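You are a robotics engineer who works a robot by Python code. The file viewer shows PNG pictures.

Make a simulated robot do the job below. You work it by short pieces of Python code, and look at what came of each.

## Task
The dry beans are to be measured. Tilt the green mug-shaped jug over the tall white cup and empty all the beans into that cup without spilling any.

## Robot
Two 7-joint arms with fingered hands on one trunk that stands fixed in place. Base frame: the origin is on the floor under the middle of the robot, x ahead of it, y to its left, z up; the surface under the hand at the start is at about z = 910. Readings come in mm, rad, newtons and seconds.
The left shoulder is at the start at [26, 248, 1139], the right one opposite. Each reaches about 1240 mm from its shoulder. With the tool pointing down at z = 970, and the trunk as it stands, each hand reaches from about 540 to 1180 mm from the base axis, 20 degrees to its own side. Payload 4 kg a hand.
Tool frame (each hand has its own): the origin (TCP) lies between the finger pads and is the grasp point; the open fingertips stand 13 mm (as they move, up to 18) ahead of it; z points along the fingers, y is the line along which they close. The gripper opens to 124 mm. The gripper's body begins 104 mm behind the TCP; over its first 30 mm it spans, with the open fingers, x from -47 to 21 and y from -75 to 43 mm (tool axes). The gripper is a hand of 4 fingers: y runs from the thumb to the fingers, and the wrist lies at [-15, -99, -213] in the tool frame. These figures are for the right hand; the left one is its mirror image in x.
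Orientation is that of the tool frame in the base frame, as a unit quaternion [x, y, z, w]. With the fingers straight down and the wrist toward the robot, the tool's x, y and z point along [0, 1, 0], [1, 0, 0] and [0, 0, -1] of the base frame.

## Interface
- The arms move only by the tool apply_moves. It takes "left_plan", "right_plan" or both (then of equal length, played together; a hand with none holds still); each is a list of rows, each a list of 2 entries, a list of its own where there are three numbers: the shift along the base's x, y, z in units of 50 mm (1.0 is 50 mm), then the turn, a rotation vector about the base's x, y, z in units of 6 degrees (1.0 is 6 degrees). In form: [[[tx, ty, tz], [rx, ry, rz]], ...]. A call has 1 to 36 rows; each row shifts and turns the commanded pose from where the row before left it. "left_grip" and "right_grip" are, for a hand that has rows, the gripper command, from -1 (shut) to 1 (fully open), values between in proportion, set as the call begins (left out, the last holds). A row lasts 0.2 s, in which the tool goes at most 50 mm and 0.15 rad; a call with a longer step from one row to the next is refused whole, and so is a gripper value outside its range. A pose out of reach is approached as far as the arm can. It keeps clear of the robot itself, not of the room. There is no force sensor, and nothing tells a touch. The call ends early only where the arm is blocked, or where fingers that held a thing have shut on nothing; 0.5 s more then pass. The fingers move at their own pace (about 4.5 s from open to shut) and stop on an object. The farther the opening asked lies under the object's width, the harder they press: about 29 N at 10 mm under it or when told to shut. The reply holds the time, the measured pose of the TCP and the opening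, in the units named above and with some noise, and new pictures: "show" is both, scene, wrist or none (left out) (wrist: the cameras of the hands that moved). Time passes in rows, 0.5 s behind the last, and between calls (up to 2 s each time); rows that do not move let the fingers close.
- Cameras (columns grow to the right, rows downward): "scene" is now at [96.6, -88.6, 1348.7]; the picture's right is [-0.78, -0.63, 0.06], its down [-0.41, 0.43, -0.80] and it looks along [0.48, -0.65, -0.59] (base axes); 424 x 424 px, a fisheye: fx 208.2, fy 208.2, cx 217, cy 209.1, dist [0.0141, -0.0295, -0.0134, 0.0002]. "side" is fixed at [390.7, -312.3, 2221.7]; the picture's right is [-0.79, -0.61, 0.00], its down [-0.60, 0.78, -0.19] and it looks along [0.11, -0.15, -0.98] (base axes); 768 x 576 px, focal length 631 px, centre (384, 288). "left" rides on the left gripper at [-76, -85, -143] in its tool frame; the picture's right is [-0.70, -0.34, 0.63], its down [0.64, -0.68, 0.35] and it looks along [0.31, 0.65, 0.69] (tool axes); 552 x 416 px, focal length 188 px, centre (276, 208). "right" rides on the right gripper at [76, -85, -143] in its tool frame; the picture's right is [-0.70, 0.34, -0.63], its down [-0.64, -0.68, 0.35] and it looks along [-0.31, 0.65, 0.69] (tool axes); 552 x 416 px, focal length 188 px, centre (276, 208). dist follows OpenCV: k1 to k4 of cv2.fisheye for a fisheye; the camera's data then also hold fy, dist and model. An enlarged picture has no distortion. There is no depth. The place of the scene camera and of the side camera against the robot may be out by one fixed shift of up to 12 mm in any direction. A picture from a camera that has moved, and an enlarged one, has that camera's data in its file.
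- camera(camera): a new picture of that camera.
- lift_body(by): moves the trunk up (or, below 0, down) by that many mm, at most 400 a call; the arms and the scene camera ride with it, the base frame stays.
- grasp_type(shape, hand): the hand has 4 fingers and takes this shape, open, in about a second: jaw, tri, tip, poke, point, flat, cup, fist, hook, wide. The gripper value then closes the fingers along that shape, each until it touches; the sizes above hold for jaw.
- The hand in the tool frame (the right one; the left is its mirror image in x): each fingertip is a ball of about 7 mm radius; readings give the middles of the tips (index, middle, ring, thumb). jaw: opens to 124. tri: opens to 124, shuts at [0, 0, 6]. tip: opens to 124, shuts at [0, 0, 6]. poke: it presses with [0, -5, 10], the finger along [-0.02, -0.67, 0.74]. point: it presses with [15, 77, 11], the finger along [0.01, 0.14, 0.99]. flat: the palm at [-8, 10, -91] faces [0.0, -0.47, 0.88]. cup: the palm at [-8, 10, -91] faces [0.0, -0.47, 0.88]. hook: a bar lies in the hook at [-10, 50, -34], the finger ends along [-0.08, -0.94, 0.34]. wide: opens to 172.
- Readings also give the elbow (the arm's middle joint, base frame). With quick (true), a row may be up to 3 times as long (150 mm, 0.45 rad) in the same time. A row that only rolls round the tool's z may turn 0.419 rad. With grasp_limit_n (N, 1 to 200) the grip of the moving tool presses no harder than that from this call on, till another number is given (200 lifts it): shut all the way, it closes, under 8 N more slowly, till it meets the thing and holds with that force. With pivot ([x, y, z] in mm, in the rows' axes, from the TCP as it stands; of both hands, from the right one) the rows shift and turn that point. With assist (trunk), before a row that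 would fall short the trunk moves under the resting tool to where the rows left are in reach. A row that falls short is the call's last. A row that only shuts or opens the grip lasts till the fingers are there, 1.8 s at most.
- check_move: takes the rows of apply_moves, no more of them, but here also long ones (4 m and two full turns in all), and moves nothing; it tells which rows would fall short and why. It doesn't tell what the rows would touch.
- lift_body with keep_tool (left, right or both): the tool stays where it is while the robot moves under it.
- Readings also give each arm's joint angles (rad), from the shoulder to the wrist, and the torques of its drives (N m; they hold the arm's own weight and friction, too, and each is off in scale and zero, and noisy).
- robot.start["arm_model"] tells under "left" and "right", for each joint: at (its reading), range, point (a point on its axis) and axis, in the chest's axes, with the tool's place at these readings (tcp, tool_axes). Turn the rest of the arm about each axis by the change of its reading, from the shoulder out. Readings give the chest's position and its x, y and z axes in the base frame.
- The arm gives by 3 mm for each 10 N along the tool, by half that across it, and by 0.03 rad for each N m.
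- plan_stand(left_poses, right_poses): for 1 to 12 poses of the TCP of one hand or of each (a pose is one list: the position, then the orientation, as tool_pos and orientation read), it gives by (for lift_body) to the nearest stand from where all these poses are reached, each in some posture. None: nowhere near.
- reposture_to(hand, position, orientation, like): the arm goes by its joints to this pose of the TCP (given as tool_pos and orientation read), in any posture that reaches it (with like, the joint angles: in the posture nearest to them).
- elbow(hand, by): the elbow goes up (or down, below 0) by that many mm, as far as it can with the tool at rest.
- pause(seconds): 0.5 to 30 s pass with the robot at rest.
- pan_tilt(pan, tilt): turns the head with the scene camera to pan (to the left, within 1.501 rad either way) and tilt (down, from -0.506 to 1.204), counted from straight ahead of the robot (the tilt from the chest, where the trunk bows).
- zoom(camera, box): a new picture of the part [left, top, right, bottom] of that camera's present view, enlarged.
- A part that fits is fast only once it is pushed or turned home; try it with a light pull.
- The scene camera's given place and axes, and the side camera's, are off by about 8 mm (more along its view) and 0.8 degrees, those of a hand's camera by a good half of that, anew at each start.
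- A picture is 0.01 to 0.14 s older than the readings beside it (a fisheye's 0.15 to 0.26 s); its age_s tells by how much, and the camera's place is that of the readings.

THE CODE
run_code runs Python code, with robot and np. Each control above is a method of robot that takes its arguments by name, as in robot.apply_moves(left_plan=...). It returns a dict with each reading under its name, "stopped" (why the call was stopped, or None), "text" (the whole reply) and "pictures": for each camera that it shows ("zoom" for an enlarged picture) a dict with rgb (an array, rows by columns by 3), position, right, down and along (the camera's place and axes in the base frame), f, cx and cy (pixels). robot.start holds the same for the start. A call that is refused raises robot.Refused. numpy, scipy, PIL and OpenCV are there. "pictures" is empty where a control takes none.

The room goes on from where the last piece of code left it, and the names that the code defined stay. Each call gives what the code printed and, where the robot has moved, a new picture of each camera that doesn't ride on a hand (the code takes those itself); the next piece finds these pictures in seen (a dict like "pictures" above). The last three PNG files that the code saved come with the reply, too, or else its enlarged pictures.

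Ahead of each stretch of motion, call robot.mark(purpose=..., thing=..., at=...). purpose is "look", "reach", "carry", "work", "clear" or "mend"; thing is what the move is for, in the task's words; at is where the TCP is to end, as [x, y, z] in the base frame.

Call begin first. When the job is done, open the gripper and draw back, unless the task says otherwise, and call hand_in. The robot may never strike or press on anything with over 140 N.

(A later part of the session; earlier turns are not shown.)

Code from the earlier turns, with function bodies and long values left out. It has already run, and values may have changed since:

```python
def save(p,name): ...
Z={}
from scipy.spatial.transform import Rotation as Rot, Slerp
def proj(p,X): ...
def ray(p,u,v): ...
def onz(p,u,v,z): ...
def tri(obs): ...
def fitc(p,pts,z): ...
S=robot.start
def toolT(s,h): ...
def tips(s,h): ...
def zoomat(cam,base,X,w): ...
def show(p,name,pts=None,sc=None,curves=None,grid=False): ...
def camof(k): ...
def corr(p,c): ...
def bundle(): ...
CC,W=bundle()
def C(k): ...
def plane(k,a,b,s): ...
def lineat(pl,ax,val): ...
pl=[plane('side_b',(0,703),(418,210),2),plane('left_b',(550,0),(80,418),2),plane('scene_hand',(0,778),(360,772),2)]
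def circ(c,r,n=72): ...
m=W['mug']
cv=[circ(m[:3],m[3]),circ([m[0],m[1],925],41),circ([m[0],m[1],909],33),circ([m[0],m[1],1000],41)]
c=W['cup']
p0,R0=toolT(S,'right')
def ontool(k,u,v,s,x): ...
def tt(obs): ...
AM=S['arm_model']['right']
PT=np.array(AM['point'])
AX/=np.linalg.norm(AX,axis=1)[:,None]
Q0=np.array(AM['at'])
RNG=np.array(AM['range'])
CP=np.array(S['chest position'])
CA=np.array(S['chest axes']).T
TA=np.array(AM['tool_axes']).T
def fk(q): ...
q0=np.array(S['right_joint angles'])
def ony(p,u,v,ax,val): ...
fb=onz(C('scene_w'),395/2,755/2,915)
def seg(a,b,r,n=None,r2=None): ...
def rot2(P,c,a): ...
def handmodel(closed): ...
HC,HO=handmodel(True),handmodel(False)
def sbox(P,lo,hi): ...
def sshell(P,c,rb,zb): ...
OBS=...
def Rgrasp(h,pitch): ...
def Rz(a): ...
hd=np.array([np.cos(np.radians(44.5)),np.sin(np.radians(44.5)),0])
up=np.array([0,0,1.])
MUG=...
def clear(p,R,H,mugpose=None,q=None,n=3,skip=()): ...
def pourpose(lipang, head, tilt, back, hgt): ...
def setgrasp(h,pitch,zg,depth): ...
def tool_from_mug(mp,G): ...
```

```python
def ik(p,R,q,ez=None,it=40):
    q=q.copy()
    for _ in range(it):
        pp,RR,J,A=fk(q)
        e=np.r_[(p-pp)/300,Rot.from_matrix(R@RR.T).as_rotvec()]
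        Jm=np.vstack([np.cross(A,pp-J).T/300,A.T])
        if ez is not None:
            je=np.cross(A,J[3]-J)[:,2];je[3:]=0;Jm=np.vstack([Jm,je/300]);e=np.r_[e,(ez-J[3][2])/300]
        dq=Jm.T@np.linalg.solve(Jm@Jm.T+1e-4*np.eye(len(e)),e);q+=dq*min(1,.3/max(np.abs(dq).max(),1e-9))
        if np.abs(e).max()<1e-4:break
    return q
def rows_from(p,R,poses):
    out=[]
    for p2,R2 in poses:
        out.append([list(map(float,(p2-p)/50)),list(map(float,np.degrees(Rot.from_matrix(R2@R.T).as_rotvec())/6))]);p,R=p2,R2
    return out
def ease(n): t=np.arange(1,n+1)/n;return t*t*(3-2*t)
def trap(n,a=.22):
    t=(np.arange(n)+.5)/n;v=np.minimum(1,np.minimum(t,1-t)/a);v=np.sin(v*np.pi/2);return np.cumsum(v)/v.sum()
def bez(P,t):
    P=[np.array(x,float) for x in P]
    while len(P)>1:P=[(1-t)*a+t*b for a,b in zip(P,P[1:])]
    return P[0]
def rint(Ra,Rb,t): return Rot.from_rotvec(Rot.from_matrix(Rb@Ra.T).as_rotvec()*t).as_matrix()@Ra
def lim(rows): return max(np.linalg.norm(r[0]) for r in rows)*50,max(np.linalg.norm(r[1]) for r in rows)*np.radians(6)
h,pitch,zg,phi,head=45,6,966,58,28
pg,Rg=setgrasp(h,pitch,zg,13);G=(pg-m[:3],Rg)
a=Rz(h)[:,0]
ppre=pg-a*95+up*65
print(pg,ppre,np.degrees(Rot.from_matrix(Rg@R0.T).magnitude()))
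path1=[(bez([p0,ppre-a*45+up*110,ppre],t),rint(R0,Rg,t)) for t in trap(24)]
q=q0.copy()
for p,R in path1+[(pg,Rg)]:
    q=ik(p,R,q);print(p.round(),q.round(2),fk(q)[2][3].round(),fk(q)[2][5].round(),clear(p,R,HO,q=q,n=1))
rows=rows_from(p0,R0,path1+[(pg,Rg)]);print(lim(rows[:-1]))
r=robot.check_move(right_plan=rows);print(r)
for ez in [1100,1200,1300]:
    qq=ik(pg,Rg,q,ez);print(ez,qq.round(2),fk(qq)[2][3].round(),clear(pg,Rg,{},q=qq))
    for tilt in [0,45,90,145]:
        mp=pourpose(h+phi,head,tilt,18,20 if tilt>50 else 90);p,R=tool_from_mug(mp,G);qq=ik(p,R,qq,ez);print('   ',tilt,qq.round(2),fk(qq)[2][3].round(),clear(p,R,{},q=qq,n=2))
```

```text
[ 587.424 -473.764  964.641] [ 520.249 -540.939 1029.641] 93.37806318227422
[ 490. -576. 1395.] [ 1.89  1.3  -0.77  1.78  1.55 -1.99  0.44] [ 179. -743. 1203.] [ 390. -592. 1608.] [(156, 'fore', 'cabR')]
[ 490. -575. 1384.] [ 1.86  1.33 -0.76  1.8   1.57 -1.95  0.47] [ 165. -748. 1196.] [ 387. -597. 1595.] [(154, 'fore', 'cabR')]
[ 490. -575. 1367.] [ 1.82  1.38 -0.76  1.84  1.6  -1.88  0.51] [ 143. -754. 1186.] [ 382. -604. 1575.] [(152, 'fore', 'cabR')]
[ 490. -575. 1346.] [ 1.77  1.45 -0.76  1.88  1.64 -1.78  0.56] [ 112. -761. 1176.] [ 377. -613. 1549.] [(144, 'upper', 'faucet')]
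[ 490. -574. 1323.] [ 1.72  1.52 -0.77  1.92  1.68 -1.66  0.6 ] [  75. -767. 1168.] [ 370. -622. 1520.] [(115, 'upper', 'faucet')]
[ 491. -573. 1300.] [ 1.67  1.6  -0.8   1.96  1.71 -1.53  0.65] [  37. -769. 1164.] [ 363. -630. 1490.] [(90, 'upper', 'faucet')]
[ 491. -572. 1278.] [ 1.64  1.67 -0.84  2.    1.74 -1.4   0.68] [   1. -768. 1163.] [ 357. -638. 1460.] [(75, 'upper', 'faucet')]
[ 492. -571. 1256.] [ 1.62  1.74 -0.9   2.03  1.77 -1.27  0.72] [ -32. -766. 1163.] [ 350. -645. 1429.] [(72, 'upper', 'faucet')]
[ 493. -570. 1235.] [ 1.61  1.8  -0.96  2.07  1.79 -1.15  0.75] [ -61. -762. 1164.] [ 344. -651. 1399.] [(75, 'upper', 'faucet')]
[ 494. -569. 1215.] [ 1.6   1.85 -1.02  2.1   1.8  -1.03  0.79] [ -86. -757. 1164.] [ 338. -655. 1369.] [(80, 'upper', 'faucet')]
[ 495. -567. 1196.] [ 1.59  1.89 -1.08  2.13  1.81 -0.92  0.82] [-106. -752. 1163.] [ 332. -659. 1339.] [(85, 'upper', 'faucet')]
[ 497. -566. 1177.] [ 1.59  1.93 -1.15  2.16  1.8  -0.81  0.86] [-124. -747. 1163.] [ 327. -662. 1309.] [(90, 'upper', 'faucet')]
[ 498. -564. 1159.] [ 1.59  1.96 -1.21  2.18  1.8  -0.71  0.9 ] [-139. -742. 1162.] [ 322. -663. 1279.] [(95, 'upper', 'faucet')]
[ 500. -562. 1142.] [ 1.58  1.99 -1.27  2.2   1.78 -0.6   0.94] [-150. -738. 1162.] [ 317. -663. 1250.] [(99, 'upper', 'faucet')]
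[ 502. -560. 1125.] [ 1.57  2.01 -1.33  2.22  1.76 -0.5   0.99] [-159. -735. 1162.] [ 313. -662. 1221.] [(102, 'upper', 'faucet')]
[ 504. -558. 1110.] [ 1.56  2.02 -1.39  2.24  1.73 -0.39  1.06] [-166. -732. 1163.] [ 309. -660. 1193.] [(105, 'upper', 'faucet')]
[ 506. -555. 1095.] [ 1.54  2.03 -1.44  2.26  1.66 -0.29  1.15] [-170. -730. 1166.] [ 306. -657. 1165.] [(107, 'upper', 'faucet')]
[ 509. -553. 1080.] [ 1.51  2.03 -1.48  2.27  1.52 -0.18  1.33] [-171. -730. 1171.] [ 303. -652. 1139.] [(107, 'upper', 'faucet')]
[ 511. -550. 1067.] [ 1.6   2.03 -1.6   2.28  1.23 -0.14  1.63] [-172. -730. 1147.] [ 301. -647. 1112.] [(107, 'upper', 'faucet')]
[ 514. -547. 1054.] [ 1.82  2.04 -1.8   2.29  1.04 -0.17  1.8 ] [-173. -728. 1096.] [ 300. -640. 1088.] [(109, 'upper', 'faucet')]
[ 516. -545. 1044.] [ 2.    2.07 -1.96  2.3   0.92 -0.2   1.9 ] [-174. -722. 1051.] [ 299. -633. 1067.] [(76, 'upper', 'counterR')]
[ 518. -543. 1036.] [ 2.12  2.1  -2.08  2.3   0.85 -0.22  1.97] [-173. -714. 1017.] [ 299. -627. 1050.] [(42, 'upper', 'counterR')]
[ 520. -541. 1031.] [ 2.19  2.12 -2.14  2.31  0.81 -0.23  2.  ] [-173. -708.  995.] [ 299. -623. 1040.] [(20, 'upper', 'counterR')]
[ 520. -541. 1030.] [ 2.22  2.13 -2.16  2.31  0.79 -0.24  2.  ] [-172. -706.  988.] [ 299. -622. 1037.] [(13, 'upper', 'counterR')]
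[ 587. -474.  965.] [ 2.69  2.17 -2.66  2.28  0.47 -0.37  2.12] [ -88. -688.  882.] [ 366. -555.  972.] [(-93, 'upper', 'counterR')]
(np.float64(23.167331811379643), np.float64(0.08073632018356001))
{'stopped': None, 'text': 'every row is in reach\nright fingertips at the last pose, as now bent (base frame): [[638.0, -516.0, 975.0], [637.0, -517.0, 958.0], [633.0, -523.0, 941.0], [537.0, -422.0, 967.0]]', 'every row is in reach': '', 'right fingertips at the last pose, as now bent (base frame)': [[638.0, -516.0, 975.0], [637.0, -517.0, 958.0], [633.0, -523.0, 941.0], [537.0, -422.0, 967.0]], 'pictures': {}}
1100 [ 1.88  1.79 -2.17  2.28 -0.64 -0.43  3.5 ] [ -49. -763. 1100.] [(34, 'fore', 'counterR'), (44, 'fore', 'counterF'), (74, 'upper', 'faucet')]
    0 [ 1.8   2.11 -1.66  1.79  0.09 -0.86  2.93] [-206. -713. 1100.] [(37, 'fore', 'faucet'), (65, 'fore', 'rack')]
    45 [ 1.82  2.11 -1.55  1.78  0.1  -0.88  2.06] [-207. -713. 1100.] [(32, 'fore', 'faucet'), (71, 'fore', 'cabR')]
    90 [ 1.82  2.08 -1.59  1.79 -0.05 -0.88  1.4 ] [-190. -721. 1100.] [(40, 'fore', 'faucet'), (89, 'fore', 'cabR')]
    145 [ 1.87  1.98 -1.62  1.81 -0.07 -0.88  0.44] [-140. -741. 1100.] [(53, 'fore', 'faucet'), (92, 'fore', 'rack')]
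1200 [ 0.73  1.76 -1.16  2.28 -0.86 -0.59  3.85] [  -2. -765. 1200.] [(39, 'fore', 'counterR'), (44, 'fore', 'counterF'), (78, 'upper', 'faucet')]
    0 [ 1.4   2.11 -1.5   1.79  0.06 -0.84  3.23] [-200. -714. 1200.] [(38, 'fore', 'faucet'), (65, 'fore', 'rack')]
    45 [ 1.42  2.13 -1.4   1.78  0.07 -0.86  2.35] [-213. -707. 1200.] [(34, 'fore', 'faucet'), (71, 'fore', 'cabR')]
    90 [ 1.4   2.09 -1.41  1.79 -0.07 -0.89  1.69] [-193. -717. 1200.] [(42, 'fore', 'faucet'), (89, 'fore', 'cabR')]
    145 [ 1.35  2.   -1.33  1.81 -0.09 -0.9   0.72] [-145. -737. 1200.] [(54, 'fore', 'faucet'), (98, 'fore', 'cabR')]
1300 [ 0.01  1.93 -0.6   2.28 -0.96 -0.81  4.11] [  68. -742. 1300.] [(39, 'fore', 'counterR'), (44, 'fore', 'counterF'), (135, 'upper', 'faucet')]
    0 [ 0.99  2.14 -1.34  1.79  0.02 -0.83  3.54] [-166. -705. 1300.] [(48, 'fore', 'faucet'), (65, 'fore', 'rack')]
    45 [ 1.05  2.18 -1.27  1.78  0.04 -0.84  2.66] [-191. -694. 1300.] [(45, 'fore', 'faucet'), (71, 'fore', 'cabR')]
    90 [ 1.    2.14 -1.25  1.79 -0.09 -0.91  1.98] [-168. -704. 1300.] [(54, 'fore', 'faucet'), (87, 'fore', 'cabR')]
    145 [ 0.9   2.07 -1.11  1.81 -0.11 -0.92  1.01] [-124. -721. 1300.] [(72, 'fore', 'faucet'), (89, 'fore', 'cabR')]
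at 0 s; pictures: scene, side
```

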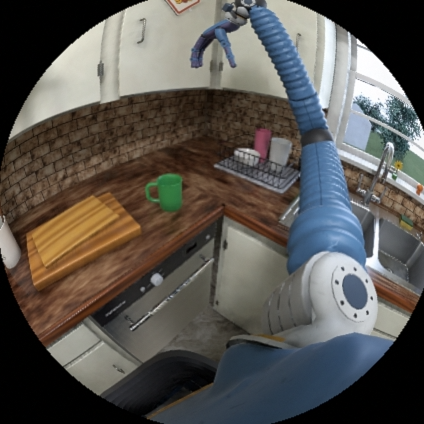

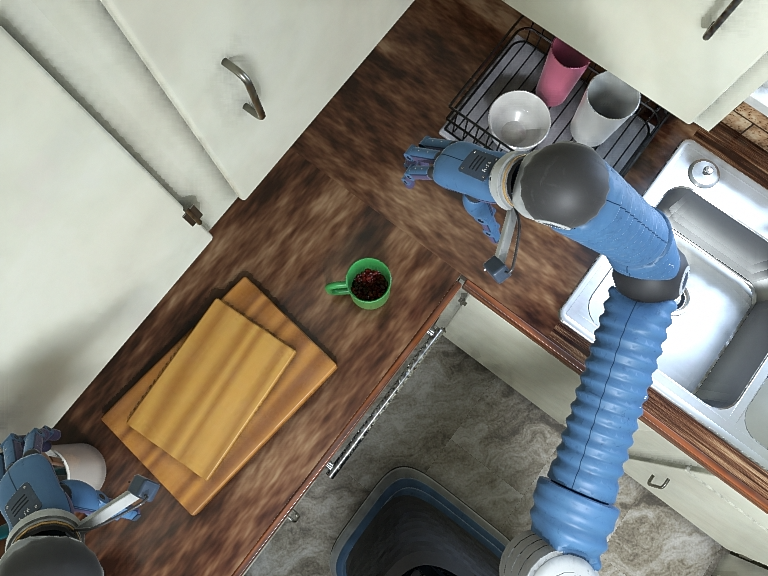

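```python
from scipy.interpolate import PchipInterpolator as PC
TB=np.array([(40,40,72),(50,32,62),(60,27,50),(75,22,33),(90,19,18),(100,18,11),(120,17,5),(150,15,6)],float)
fback,fhgt=PC(TB[:,0],TB[:,1]),PC(TB[:,0],TB[:,2])
def sm(t,a,b): u=np.clip((t-a)/(b-a),0,1);return u*u*(3-2*u)
GC=np.array([0,0,-53.])
def carrypose(t,lipang,head,t1=50):
    e=pourpose(lipang,head,t1,fback(t1),fhgt(t1));ce=e[0]+e[1]@GC;cs=m[:3]+GC
    c=bez([cs,cs+[0,0,130],[470,-700,1165],ce+[-25,190,15],ce],t)
    yaw=(head-lipang)*sm(t,.08,.95);tl=t1*sm(t,.5,1.0)
    d=Rz(lipang+yaw)[:,0];Rm=Rot.from_rotvec(np.cross(up,d)*np.radians(tl)).as_matrix()@Rz(yaw)
    return c-Rm@GC,Rm
def simulate(h,pitch,zg,phi,head,verbose=False,tmax=138):
    pg,Rg=setgrasp(h,pitch,zg,13);G=(pg-m[:3],Rg);a=Rz(h)[:,0];ppre=pg-a*85+up*60
    P=[('app',bez([p0,ppre-a*45+up*70,ppre],t),rint(R0,Rg,t),None) for t in trap(20)]
    P+=[('in',bez([ppre,pg],t),Rg,None) for t in trap(5)]
    for t in np.linspace(0,1,25)[1:]:
        mp=carrypose(t,h+phi,head);P.append(('carry',*tool_from_mug(mp,G),mp))
    for tl in np.linspace(55,tmax,12):
        mp=pourpose(h+phi,head,tl,fback(tl),fhgt(tl));P.append(('pour',*tool_from_mug(mp,G),mp))
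    q=q0.copy();Q=[];E=[];cl={}
    for n,p,R,mp in P:
        q=ik(p,R,q);Q.append(q);E.append(fk(q)[2][3])
        c=clear(p,R,HO if mp is None else HC,mp,q,n=6,skip=[('mug','counterF'),('handle','counterF')])
        for d,k,o in c: cl[k,o]=min(cl.get((k,o),999),d)
        if verbose:print(n,p.round(),q.round(2),E[-1].round(),c[:3])
    Q=np.array(Q);E=np.array(E)
    print((h,pitch,zg,phi,head),'q7max %.2f q6max %.2f margin %.2f elbow z %d..%d'%(Q[:,6].max(),Q[:,5].max(),np.minimum(Q-RNG[:,0],RNG[:,1]-Q)[8:].min(),E[:,2].min(),E[:,2].max()),sorted((v,)+k for k,v in cl.items())[:6])
for h in (45,55):
  for pitch in (16,22,28):
    for head in (10,28):
        simulate(h,pitch,964,55 if h==45 else 50,head)
```

```text
(45, 16, 964, 55, 10) q7max 2.40 q6max -0.28 margin 0.08 elbow z 979..1201 [(4, 'upper', 'counterR'), (12, 'fore', 'counterR'), (13, 'handle', 'cup'), (19, 'mug', 'cup'), (19, 'thumb', 'cup'), (20, 'cam', 'rack')]
(45, 16, 964, 55, 28) q7max 2.40 q6max -0.28 margin 0.08 elbow z 989..1201 [(13, 'handle', 'cup'), (14, 'upper', 'counterR'), (19, 'mug', 'cup'), (19, 'thumb', 'cup'), (20, 'cam', 'rack'), (20, 'fingers', 'counterF')]
(45, 22, 964, 55, 10) q7max 2.46 q6max -0.36 margin 0.11 elbow z 1036..1201 [(13, 'handle', 'cup'), (19, 'fingers', 'counterF'), (19, 'mug', 'cup'), (20, 'thumb', 'cup'), (22, 'cam', 'rack'), (39, 'cam', 'bowl')]
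(45, 22, 964, 55, 28) q7max 2.46 q6max -0.36 margin 0.16 elbow z 1041..1201 [(13, 'handle', 'cup'), (19, 'fingers', 'counterF'), (19, 'mug', 'cup'), (20, 'thumb', 'cup'), (21, 'cam', 'rack'), (34, 'fore', 'faucet')]
(45, 28, 964, 55, 10) q7max 2.39 q6max -0.44 margin 0.12 elbow z 1085..1201 [(13, 'handle', 'cup'), (19, 'fingers', 'counterF'), (19, 'mug', 'cup'), (21, 'thumb', 'cup'), (25, 'cam', 'bowl'), (31, 'cam', 'rack')]
(45, 28, 964, 55, 28) q7max 2.39 q6max -0.44 margin 0.16 elbow z 1087..1224 [(13, 'handle', 'cup'), (19, 'fingers', 'counterF'), (19, 'mug', 'cup'), (21, 'thumb', 'cup'), (27, 'cam', 'rack'), (34, 'fore', 'rack')]
(55, 16, 964, 50, 10) q7max 0.91 q6max 0.92 margin -1.08 elbow z 1149..1587 [(18, 'handle', 'cup'), (19, 'mug', 'cup'), (20, 'fingers', 'counterF'), (21, 'thumb', 'cup'), (25, 'cam', 'rack'), (32, 'palm', 'counterF')]
(55, 16, 964, 50, 28) q7max 0.91 q6max 0.89 margin -0.55 elbow z 1149..1563 [(16, 'handle', 'cup'), (19, 'mug', 'cup'), (20, 'fingers', 'counterF'), (21, 'thumb', 'cup'), (23, 'cam', 'rack'), (32, 'palm', 'counterF')]
(55, 22, 964, 50, 10) q7max 2.31 q6max -0.10 margin 0.15 elbow z 1053..1201 [(18, 'handle', 'cup'), (19, 'fingers', 'counterF'), (19, 'mug', 'cup'), (22, 'thumb', 'cup'), (23, 'cam', 'rack'), (41, 'palm', 'counterF')]
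(55, 22, 964, 50, 28) q7max 2.12 q6max -0.10 margin 0.22 elbow z 1069..1219 [(16, 'handle', 'cup'), (19, 'cam', 'rack'), (19, 'fingers', 'counterF'), (19, 'mug', 'cup'), (22, 'thumb', 'cup'), (31, 'fore', 'faucet')]
(55, 28, 964, 50, 10) q7max 2.30 q6max -0.25 margin 0.16 elbow z 1109..1209 [(18, 'handle', 'cup'), (19, 'fingers', 'counterF'), (19, 'mug', 'cup'), (23, 'thumb', 'cup'), (27, 'cam', 'bowl'), (28, 'cam', 'rack')]
(55, 28, 964, 50, 28) q7max 2.10 q6max -0.25 margin 0.22 elbow z 1119..1247 [(16, 'handle', 'cup'), (19, 'fingers', 'counterF'), (19, 'mug', 'cup'), (23, 'cam', 'rack'), (23, 'thumb', 'cup'), (28, 'fore', 'cabR')]
at 0 s; pictures: none, as the robot has not moved
```

```python
simulate(49,28,964,50,18,verbose=True)
```

```text
), (101, 'fore', 'faucet'), (139, 'fingers', 'counterR')]
app [ 519. -551. 1056.] [ 1.49  1.96 -1.37  2.25  1.45 -0.51  1.27] [-134. -743. 1172.] [(94, 'upper', 'faucet'), (102, 'fore', 'faucet'), (122, 'fingers', 'counterR')]
app [ 522. -548. 1043.] [ 1.49  1.96 -1.42  2.26  1.35 -0.44  1.41] [-136. -743. 1170.] [(94, 'upper', 'faucet'), (102, 'fore', 'faucet'), (107, 'fingers', 'counterR')]
app [ 525. -544. 1032.] [ 1.51  1.96 -1.48  2.28  1.23 -0.39  1.56] [-137. -743. 1165.] [(94, 'upper', 'faucet'), (95, 'fingers', 'counterR'), (97, 'fingers', 'counterF')]
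app [ 528. -541. 1024.] [ 1.55  1.96 -1.55  2.29  1.11 -0.36  1.7 ] [-137. -743. 1156.] [(86, 'fingers', 'counterR'), (87, 'fingers', 'counterF'), (94, 'upper', 'faucet')]
app [ 529. -539. 1019.] [ 1.59  1.96 -1.6   2.29  1.03 -0.36  1.79] [-137. -743. 1148.] [(80, 'fingers', 'counterR'), (81, 'fingers', 'counterF'), (94, 'upper', 'faucet')]
app [ 530. -538. 1018.] [ 1.6   1.96 -1.62  2.29  1.01 -0.35  1.82] [-137. -743. 1145.] [(79, 'fingers', 'counterF'), (79, 'fingers', 'counterR'), (94, 'upper', 'faucet')]
in [ 539. -529. 1009.] [ 1.64  1.93 -1.67  2.3   0.92 -0.37  1.89] [-124. -747. 1136.] [(70, 'fingers', 'counterF'), (73, 'fingers', 'counterR'), (90, 'upper', 'faucet')]
in [ 551. -514.  995.] [ 1.7   1.9  -1.75  2.3   0.8  -0.39  2.  ] [-105. -753. 1125.] [(56, 'fingers', 'counterF'), (67, 'fingers', 'counterR'), (77, 'thumb', 'counterF')]
in [ 564. -499.  981.] [ 1.76  1.85 -1.83  2.3   0.68 -0.41  2.1 ] [ -84. -757. 1118.] [(42, 'fingers', 'counterF'), (61, 'fingers', 'counterR'), (63, 'thumb', 'counterF')]
in [ 577. -484.  967.] [ 1.8   1.81 -1.9   2.29  0.57 -0.43  2.2 ] [ -62. -761. 1113.] [(28, 'fingers', 'counterF'), (50, 'thumb', 'counterF'), (56, 'fingers', 'counterR')]
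in [ 586. -474.  958.] [ 1.83  1.78 -1.95  2.29  0.49 -0.45  2.27] [ -47. -764. 1111.] [(19, 'fingers', 'counterF'), (40, 'thumb', 'counterF'), (50, 'palm', 'counterF')]
carry [ 585. -476.  979.] [ 1.81  1.79 -1.89  2.3   0.59 -0.46  2.2 ] [ -51. -763. 1114.] [(38, 'fingers', 'counterF'), (59, 'thumb', 'counterF'), (71, 'palm', 'counterF')]
carry [ 581. -483.  999.] [ 1.79  1.81 -1.82  2.3   0.7  -0.47  2.11] [ -60. -762. 1117.] [(58, 'fingers', 'counterF'), (75, 'upper', 'faucet'), (79, 'thumb', 'counterF')]
carry [ 576. -493. 1017.] [ 1.78  1.83 -1.76  2.3   0.79 -0.49  2.05] [ -71. -760. 1119.] [(76, 'fingers', 'counterF'), (77, 'upper', 'faucet'), (85, 'fore', 'faucet')]
carry [ 569. -507. 1034.] [ 1.78  1.86 -1.72  2.31  0.85 -0.52  2.01] [ -85. -757. 1119.] [(80, 'upper', 'faucet'), (88, 'fore', 'faucet'), (93, 'fingers', 'counterF')]
carry [ 560. -523. 1050.] [ 1.78  1.89 -1.68  2.31  0.88 -0.55  2.  ] [-101. -753. 1117.] [(84, 'upper', 'faucet'), (92, 'fore', 'faucet'), (99, 'mug', 'counterR')]
carry [ 550. -543. 1065.] [ 1.8   1.92 -1.65  2.32  0.9  -0.6   2.  ] [-118. -749. 1115.] [(88, 'upper', 'faucet'), (96, 'fore', 'faucet'), (106, 'mug', 'counterR')]
carry [ 538. -565. 1078.] [ 1.81  1.96 -1.62  2.33  0.9  -0.65  2.02] [-135. -743. 1111.] [(94, 'upper', 'faucet'), (102, 'fore', 'faucet'), (116, 'mug', 'counterR')]
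carry [ 525. -590. 1090.] [ 1.82  2.   -1.6   2.34  0.88 -0.71  2.05] [-152. -737. 1107.] [(100, 'upper', 'faucet'), (108, 'fore', 'faucet'), (128, 'mug', 'counterR')]
carry [ 510. -616. 1100.] [ 1.83  2.03 -1.57  2.34  0.87 -0.77  2.08] [-169. -730. 1102.] [(107, 'upper', 'faucet'), (115, 'fore', 'faucet'), (127, 'upper', 'counterR')]
carry [ 495. -644. 1110.] [ 1.84  2.06 -1.55  2.35  0.84 -0.84  2.12] [-184. -724. 1098.] [(115, 'upper', 'faucet'), (123, 'fore', 'faucet'), (123, 'upper', 'counterR')]
carry [ 479. -673. 1118.] [ 1.85  2.09 -1.53  2.34  0.82 -0.9   2.15] [-198. -717. 1094.] [(119, 'upper', 'counterR'), (123, 'upper', 'faucet'), (127, 'fore', 'counterR')]
carry [ 462. -704. 1125.] [ 1.86  2.12 -1.51  2.34  0.79 -0.97  2.19] [-209. -711. 1091.] [(114, 'fingers', 'rack'), (116, 'upper', 'counterR'), (122, 'mug', 'rack')]
carry [ 445. -735. 1130.] [ 1.86  2.14 -1.49  2.33  0.75 -1.04  2.21] [-218. -706. 1090.] [(97, 'fingers', 'rack'), (99, 'mug', 'rack'), (115, 'upper', 'counterR')]
carry [ 428. -768. 1134.] [ 1.85  2.15 -1.47  2.31  0.71 -1.11  2.22] [-223. -704. 1093.] [(75, 'mug', 'rack'), (82, 'fingers', 'rack'), (106, 'handle', 'rack')]
carry [ 410. -801. 1137.] [ 1.82  2.15 -1.44  2.29  0.66 -1.19  2.2 ] [-226. -703. 1100.] [(61, 'mug', 'rack'), (78, 'fingers', 'rack'), (82, 'handle', 'rack')]
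carry [ 393. -834. 1139.] [ 1.79  2.15 -1.42  2.26  0.61 -1.27  2.17] [-225. -704. 1109.] [(55, 'mug', 'rack'), (69, 'handle', 'rack'), (85, 'fingers', 'rack')]
carry [ 377. -868. 1141.] [ 1.75  2.14 -1.39  2.22  0.56 -1.34  2.12] [-222. -706. 1120.] [(50, 'mug', 'rack'), (72, 'handle', 'rack'), (88, 'palm', 'cabR')]
carry [ 362. -901. 1141.] [ 1.71  2.13 -1.37  2.17  0.52 -1.4   2.07] [-217. -709. 1132.] [(52, 'mug', 'rack'), (68, 'palm', 'cabR'), (70, 'handle', 'cup')]
carry [ 348. -934. 1140.] [ 1.66  2.11 -1.36  2.12  0.47 -1.44  2.  ] [-210. -713. 1144.] [(38, 'handle', 'cup'), (53, 'palm', 'cabR'), (56, 'fingers', 'cabR')]
carry [ 337. -968. 1140.] [ 1.62  2.09 -1.34  2.06  0.43 -1.47  1.94] [-202. -716. 1154.] [(21, 'handle', 'cup'), (47, 'palm', 'cabR'), (50, 'fingers', 'cabR')]
carry [  328. -1000.  1138.] [ 1.58  2.08 -1.33  1.99  0.4  -1.47  1.88] [-194. -720. 1163.] [(16, 'handle', 'cup'), (44, 'mug', 'cup'), (45, 'palm', 'cabR')]
carry [  322. -1033.  1136.] [ 1.55  2.06 -1.33  1.92  0.37 -1.45  1.82] [-185. -724. 1168.] [(15, 'handle', 'cup'), (39, 'mug', 'cup'), (43, 'thumb', 'cup')]
carry [  320. -1065.  1134.] [ 1.53  2.04 -1.33  1.84  0.36 -1.41  1.78] [-176. -728. 1171.] [(27, 'handle', 'cup'), (30, 'thumb', 'cup'), (36, 'mug', 'cup')]
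carry [  322. -1097.  1132.] [ 1.52  2.02 -1.34  1.76  0.35 -1.35  1.76] [-164. -732. 1172.] [(23, 'thumb', 'cup'), (37, 'mug', 'cup'), (40, 'wrist', 'cabR')]
pour [  324. -1096.  1132.] [ 1.49  2.01 -1.32  1.76  0.32 -1.37  1.7 ] [-157. -735. 1177.] [(23, 'thumb', 'cup'), (35, 'mug', 'cup'), (41, 'handle', 'cup')]
pour [  328. -1095.  1132.] [ 1.45  1.99 -1.31  1.76  0.28 -1.4   1.62] [-147. -738. 1184.] [(24, 'thumb', 'cup'), (32, 'mug', 'cup'), (37, 'handle', 'cup')]
pour [  331. -1094.  1133.] [ 1.4   1.97 -1.29  1.76  0.23 -1.43  1.54] [-136. -741. 1190.] [(25, 'thumb', 'cup'), (28, 'mug', 'cup'), (32, 'handle', 'cup')]
pour [  336. -1092.  1133.] [ 1.36  1.95 -1.27  1.75  0.18 -1.45  1.45] [-125. -744. 1196.] [(25, 'mug', 'cup'), (26, 'handle', 'cup'), (26, 'thumb', 'cup')]
pour [  341. -1091.  1134.] [ 1.31  1.94 -1.26  1.75  0.14 -1.47  1.37] [-114. -747. 1200.] [(21, 'handle', 'cup'), (21, 'mug', 'cup'), (26, 'thumb', 'cup')]
pour [  346. -1089.  1136.] [ 1.27  1.92 -1.24  1.75  0.09 -1.49  1.28] [-103. -749. 1203.] [(17, 'handle', 'cup'), (19, 'mug', 'cup'), (26, 'thumb', 'cup')]
pour [  352. -1087.  1138.] [ 1.23  1.9  -1.23  1.74  0.04 -1.5   1.18] [ -93. -751. 1206.] [(14, 'handle', 'cup'), (19, 'mug', 'cup'), (27, 'thumb', 'cup')]
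pour [  359. -1085.  1141.] [ 1.19  1.89 -1.21  1.74 -0.01 -1.51  1.09] [ -83. -753. 1207.] [(13, 'handle', 'cup'), (20, 'mug', 'cup'), (28, 'thumb', 'cup')]
pour [  366. -1082.  1145.] [ 1.15  1.87 -1.2   1.73 -0.05 -1.51  0.99] [ -73. -755. 1209.] [(12, 'handle', 'cup'), (22, 'mug', 'cup'), (29, 'thumb', 'cup')]
pour [  374. -1080.  1149.] [ 1.11  1.86 -1.18  1.73 -0.1  -1.5   0.89] [ -65. -757. 1209.] [(12, 'handle', 'cup'), (25, 'mug', 'cup'), (30, 'cam', 'rack')]
pour [  383. -1077.  1152.] [ 1.08  1.85 -1.17  1.72 -0.14 -1.49  0.79] [ -57. -758. 1209.] [(13, 'handle', 'cup'), (24, 'mug', 'cup'), (26, 'cam', 'rack')]
pour [  392. -1074.  1154.] [ 1.04  1.83 -1.15  1.71 -0.19 -1.48  0.69] [ -50. -759. 1210.] [(14, 'handle', 'cup'), (24, 'cam', 'rack'), (24, 'mug', 'cup')]
(49, 28, 964, 50, 18) q7max 2.27 q6max -0.35 margin 0.17 elbow z 1089..1209 [(12, 'handle', 'cup'), (19, 'fingers', 'counterF'), (19, 'mug', 'cup'), (23, 'thumb', 'cup'), (24, 'cam', 'rack'), (40, 'cam', 'bowl')]
at 0 s; pictures: none, as the robot has not moved
```

```python
h,pitch,zg=48,27,964
pg,Rg=setgrasp(h,pitch,zg,15);G=(pg-m[:3],Rg);a=Rz(h)[:,0]
pmid=pg-a*112+up*135
Rmid=rint(R0,Rg,.84)
path1=[(bez([p0,pmid-a*14+up*120,pmid],t),rint(R0,Rmid,t)) for t in trap(14)]
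rows=rows_from(p0,R0,path1);print(pg,pmid,lim(rows))
q=q0.copy()
for p,R in path1:q=ik(p,R,q)
print('pred',q.round(2),fk(q)[2][3].round())
robot.mark(purpose='reach',thing='green mug-shaped jug',at=[float(v) for v in pg])
def go(path,**kw):
    global cmd,last
    rows=rows_from(*cmd,path);l=lim(rows);assert l[0]<=50 and l[1]<=.15,l
    last=robot.apply_moves(right_plan=rows,**kw);cmd=path[-1]
    p,R=toolT(last,'right')
    print('stopped',last['stopped'],'t',last['time_s'],'pos',p,'err',(p-cmd[0]).round(1),np.degrees(Rot.from_matrix(R@cmd[1].T).as_rotvec()).round(2))
    for k in ['right_gripper_width','right_fingertips','right_joint angles','right_joint torques','right_elbow','chest position']:print(' ',k,last.get(k))
    return last
cmd=(p0,R0)
r=go(path1,show='wrist')
def mugcurves(mp): return [c@mp[1].T+mp[0] for c in [circ([0,0,0],44.4),circ([0,0,-95],42.5,36),MUG['handle'][:,:3]]]
Z['right1']=robot.camera(camera='right')['pictures']['right']
Z['right1z']=zoomat('right',Z['right1'],m[:3]-up*50,200)
show(C('right1'),'right1',curves=mugcurves((m[:3],np.eye(3))))
show(C('right1z'),'right1z',tips(r,'right'),curves=mugcurves((m[:3],np.eye(3))))
```

```text
[ 587.225 -472.974  957.19 ] [ 512.282 -556.206 1092.19 ] (np.float64(29.482981350147046), np.float64(0.09265129114872633))
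pred [ 1.51  1.99 -1.33  2.26  1.49 -0.53  1.32] [-148. -738. 1171.]
stopped None t 3.8 pos [ 511.2 -553.3 1093.5] err [-1.1  2.9  1.3] [0.03 0.08 0.03]
  right_gripper_width 123.9
  right_fingertips [[7.3, 69.2, 5.2], [-9.1, 69.1, 4.7], [-25.8, 70.3, 0.0], [0.3, -69.2, 1.4]]
  right_joint angles [1.532, 1.991, -1.323, 2.274, 1.485, -0.548, 1.335]
  right_joint torques [0.56, 3.56, 15.56, -2.54, -0.19, 1.03, 0.23]
  right_elbow [-150.2, -735.1, 1171.2]
  chest position [-10.1, -4.5, 1140.1]
at 4 s; pictures: scene, side, right1.png, right1z.png
```

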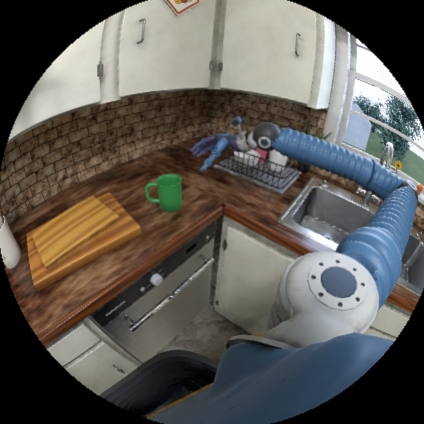

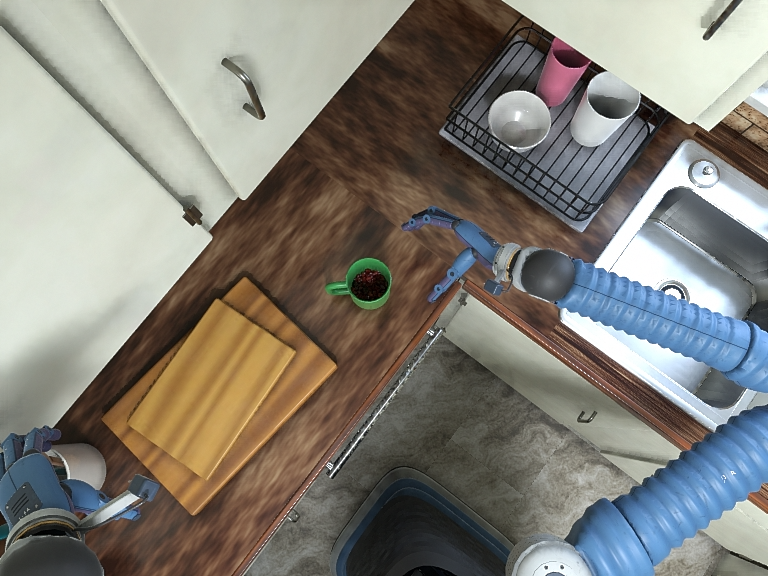

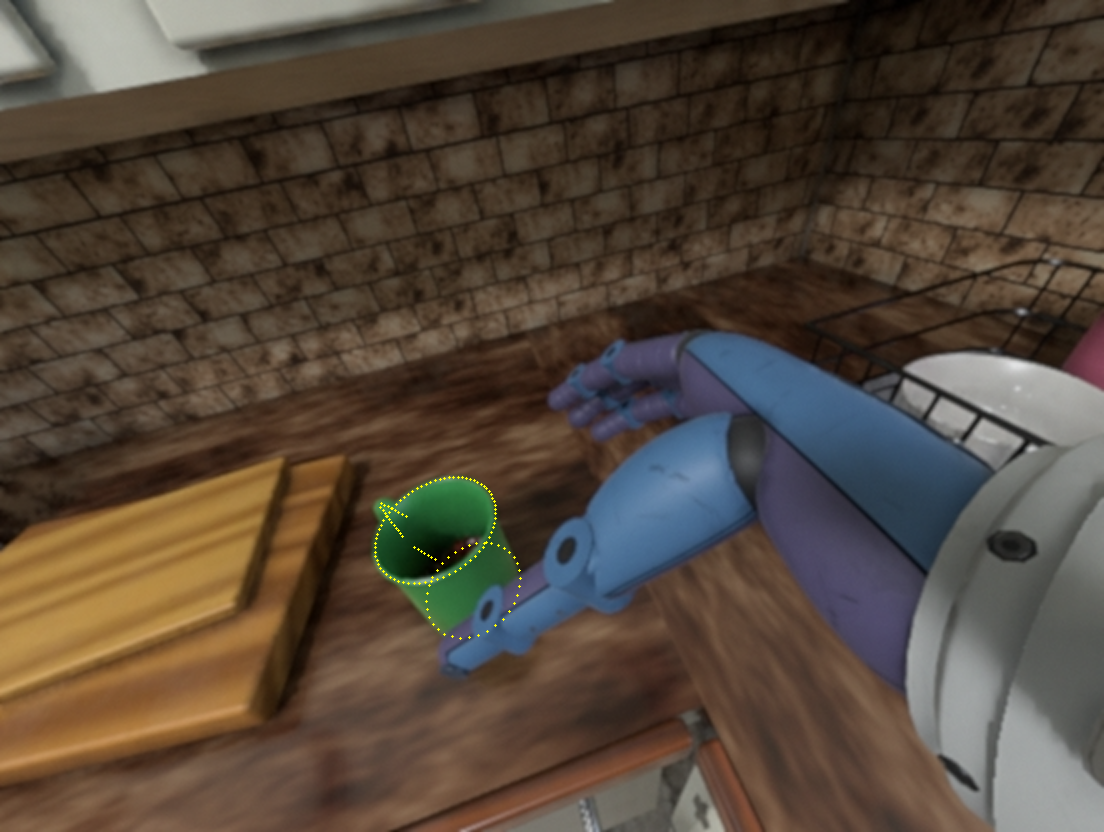

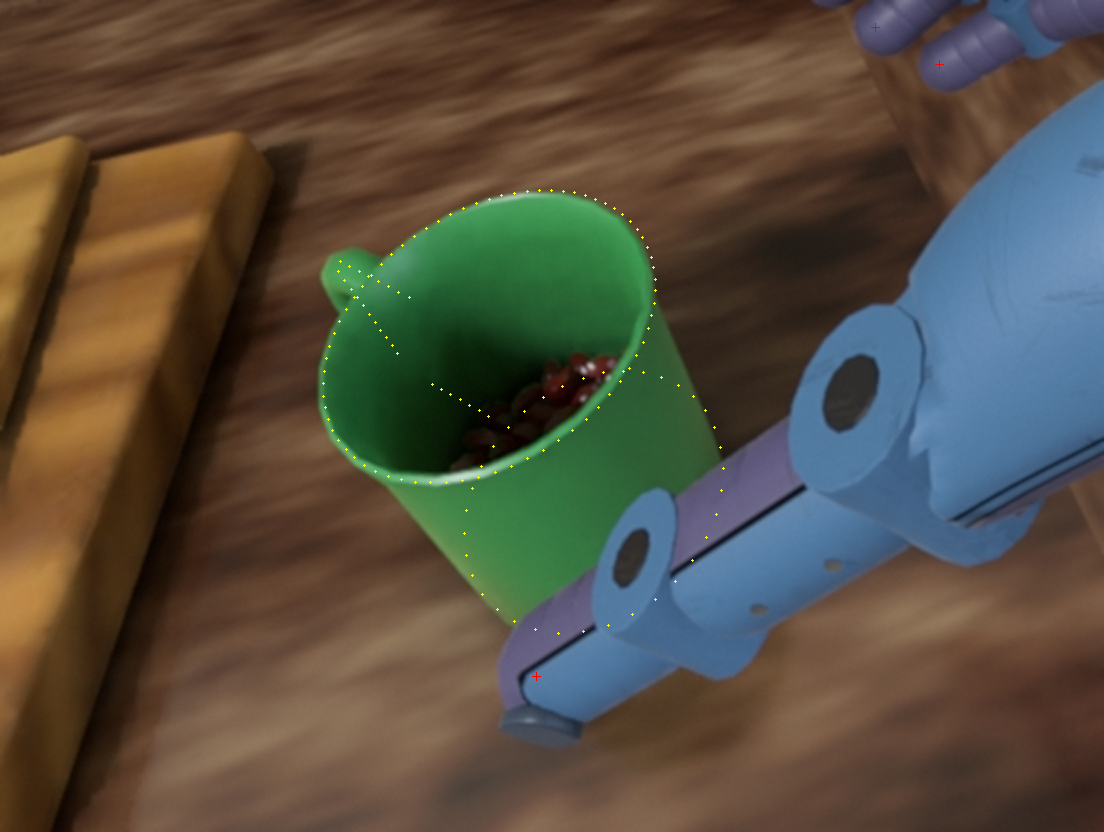

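```python
p=C('right1')
print([ony(p,u/2,v/2,0,x).round() for u,v,x in [(0,112,781),(610,2,781),(0,165,1075),(845,3,1075)]])
Z['side_rack1']=robot.zoom(camera='side',box=[400,10,710,243])['pictures']['zoom']
Z['side1']=robot.camera(camera='side')['pictures']['side']
Z['scene1']=robot.camera(camera='scene')['pictures']['scene']
Z['scene_cab']=robot.zoom(camera='scene',box=[225,75,345,195])['pictures']['zoom']
def line(a,b,n=40): return np.linspace(a,b,n)
rk=[line([303,-864,1031],[667,-864,1031]),line([303,-864,1031],[303,-1148,1031]),line([303,-1148,1031],[667,-1148,1031]),circ(W['cup'][:3],W['cup'][3]),line([255,-936,1292],[760,-936,1292]),line([255,-936,1292],[255,-1240,1292])]
show(C('side_rack1'),'side_rack1',tips(r,'right'),sc=1.5,curves=rk);show(C('scene_cab'),'scene_cab',curves=rk,sc=2.5)
off=toolT(r,'right')[0]-cmd[0]
path2=[(bez([pmid,pg-a*95+up*70,pg-a*50+up*25,pg],t),rint(Rmid,Rg,1-(1-min(1,t/.7))**2)) for t in trap(11,.3)]
q=np.array(r['right_joint angles'])
for p,R in path2:
    q=ik(p,R,q)
    P=np.vstack([np.c_[v[:,:3]@R.T+p,v[:,3]] for v in HO.values()]);M=np.vstack(list(MUG.values()))
    d=(np.linalg.norm(P[:,None,:3]-(M[None,:,:3]+m[:3]),axis=2)-P[:,3:]-M[:,3]).min()
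    print(p.round(),q.round(2),fk(q)[2][3].round(),round(d,1),clear(p,R,HO,q=q,n=1))
```

```text
[array([ 781., -299., 1289.]), array([ 781., -717., 1291.]), array([1075.,  -63., 1285.]), array([ 1075., -1210.,  1287.])]
[ 513. -555. 1087.] [ 1.53  1.99 -1.35  2.26  1.47 -0.51  1.35] [-149. -738. 1168.] 86.7 [(99, 'upper', 'faucet')]
[ 516. -552. 1073.] [ 1.52  1.99 -1.4   2.27  1.39 -0.46  1.44] [-148. -739. 1168.] 75.2 [(98, 'upper', 'faucet')]
[ 522. -546. 1054.] [ 1.53  1.98 -1.46  2.29  1.25 -0.41  1.58] [-145. -740. 1163.] 60.7 [(97, 'upper', 'faucet')]
[ 529. -538. 1035.] [ 1.57  1.96 -1.54  2.3   1.09 -0.39  1.75] [-137. -743. 1154.] 46.9 [(94, 'upper', 'faucet')]
[ 537. -529. 1018.] [ 1.62  1.94 -1.63  2.3   0.93 -0.38  1.89] [-127. -747. 1140.] 35.0 [(80, 'fingers', 'counterF')]
[ 546. -519. 1002.] [ 1.69  1.91 -1.72  2.31  0.8  -0.39  2.01] [-114. -750. 1128.] 29.3 [(64, 'fingers', 'counterF')]
[ 556. -508.  988.] [ 1.74  1.88 -1.8   2.31  0.69 -0.4   2.11] [ -98. -754. 1118.] 23.6 [(49, 'fingers', 'counterF')]
[ 567. -496.  976.] [ 1.79  1.85 -1.88  2.3   0.59 -0.42  2.19] [ -81. -758. 1112.] 16.4 [(37, 'fingers', 'counterF')]
[ 577. -484.  966.] [ 1.83  1.82 -1.94  2.3   0.51 -0.44  2.26] [ -64. -761. 1109.] 9.1 [(27, 'fingers', 'counterF')]
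[ 584. -476.  959.] [ 1.85  1.79 -1.97  2.3   0.45 -0.45  2.32] [ -50. -763. 1108.] 4.1 [(21, 'fingers', 'counterF')]
[ 587. -473.  957.] [ 1.86  1.78 -1.99  2.3   0.43 -0.45  2.34] [ -46. -764. 1108.] 1.0 [(18, 'fingers', 'counterF')]
at 4 s; pictures: side_rack1.png, scene_cab.png
```

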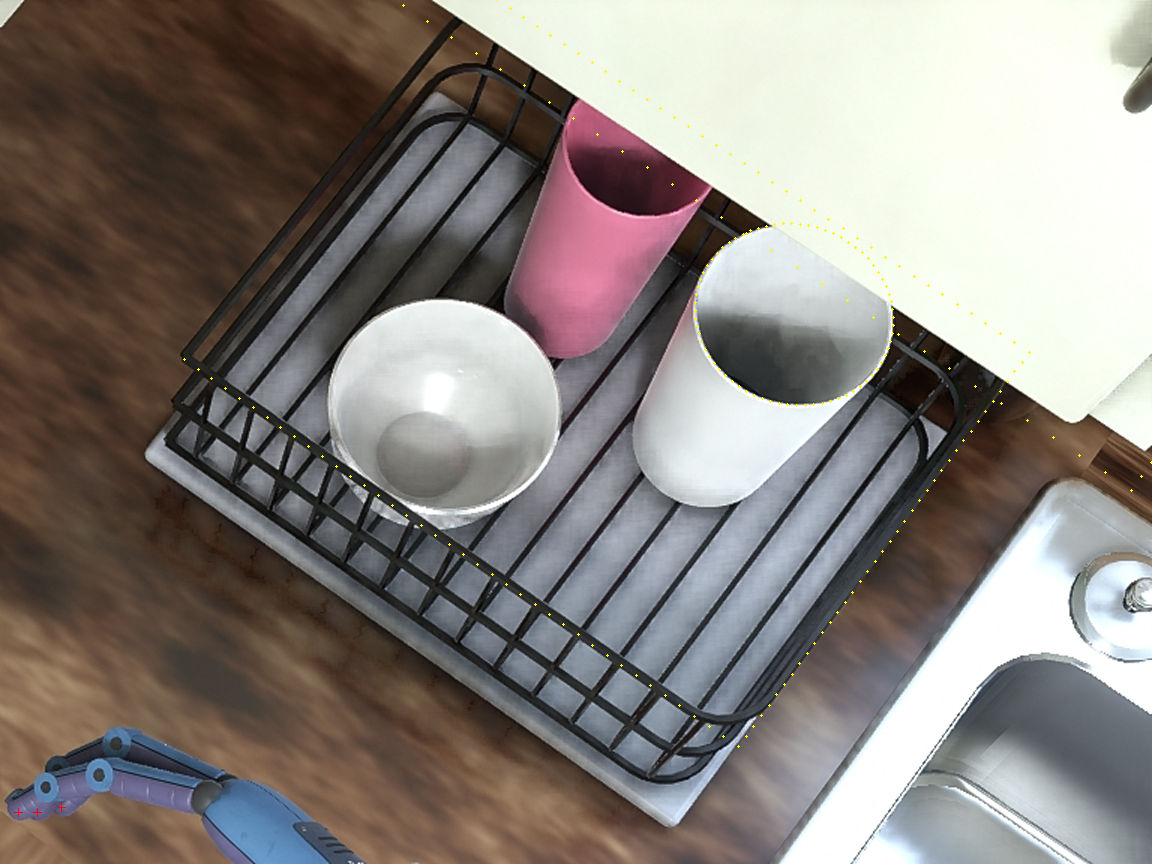

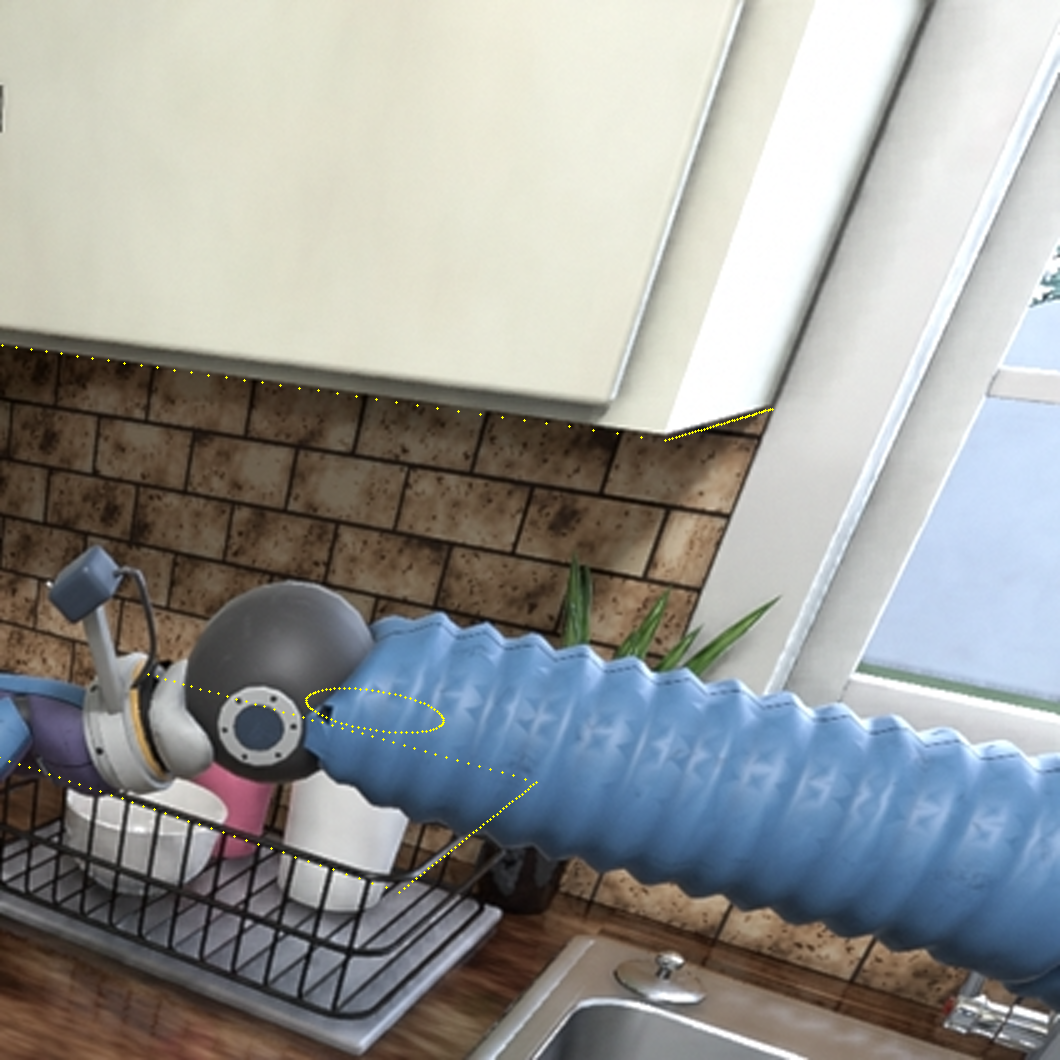

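```python
pg,Rg=setgrasp(h,pitch,zg,12);G=(pg-m[:3],Rg)
pgc=pg-off
path2=[(bez([pmid,pgc-a*95+up*70,pgc-a*50+up*25,pgc],t),rint(Rmid,Rg,1-(1-min(1,t/.7))**2)) for t in trap(10,.3)]
robot.mark(purpose='reach',thing='green mug-shaped jug',at=[float(v) for v in pg])
r=go(path2);print(pg)
Z['side_g']=zoomat('side',Z['side1'],m[:3]-up*50-a*30,150)
Z['scene1']=robot.camera(camera='scene')['pictures']['scene']
Z['scene_g']=zoomat('scene',Z['scene1'],m[:3]-up*50-a*30,90)
Z['scene_plant']=robot.zoom(camera='scene',box=[258,105,348,195])['pictures']['zoom']
for k in ['side_g','scene_g']: show(C(k),k,tips(r,'right'),curves=mugcurves((m[:3],np.eye(3))))
show(C('scene_plant'),'scene_plant',curves=rk,sc=2.5)
```

```text
stopped None t 6.3 pos [ 585.4 -476.   959.8] err [-1.1  1.9  2.6] [-0.15 -0.2   0.04]
  right_gripper_width 123.9
  right_fingertips [[7.3, 69.2, 5.2], [-9.1, 69.1, 4.7], [-25.8, 70.3, 0.0], [0.3, -69.2, 1.4]]
  right_joint angles [1.848, 1.796, -1.958, 2.309, 0.454, -0.463, 2.316]
  right_joint torques [8.01, -7.42, 14.8, 0.96, -0.51, 0.5, 0.33]
  right_elbow [-52.3, -762.1, 1106.7]
  chest position [-9.7, -4.3, 1140.0]
[ 585.436 -474.961  958.552]
at 6 s; pictures: scene, side, side_g.png, scene_g.png, scene_plant.png
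```

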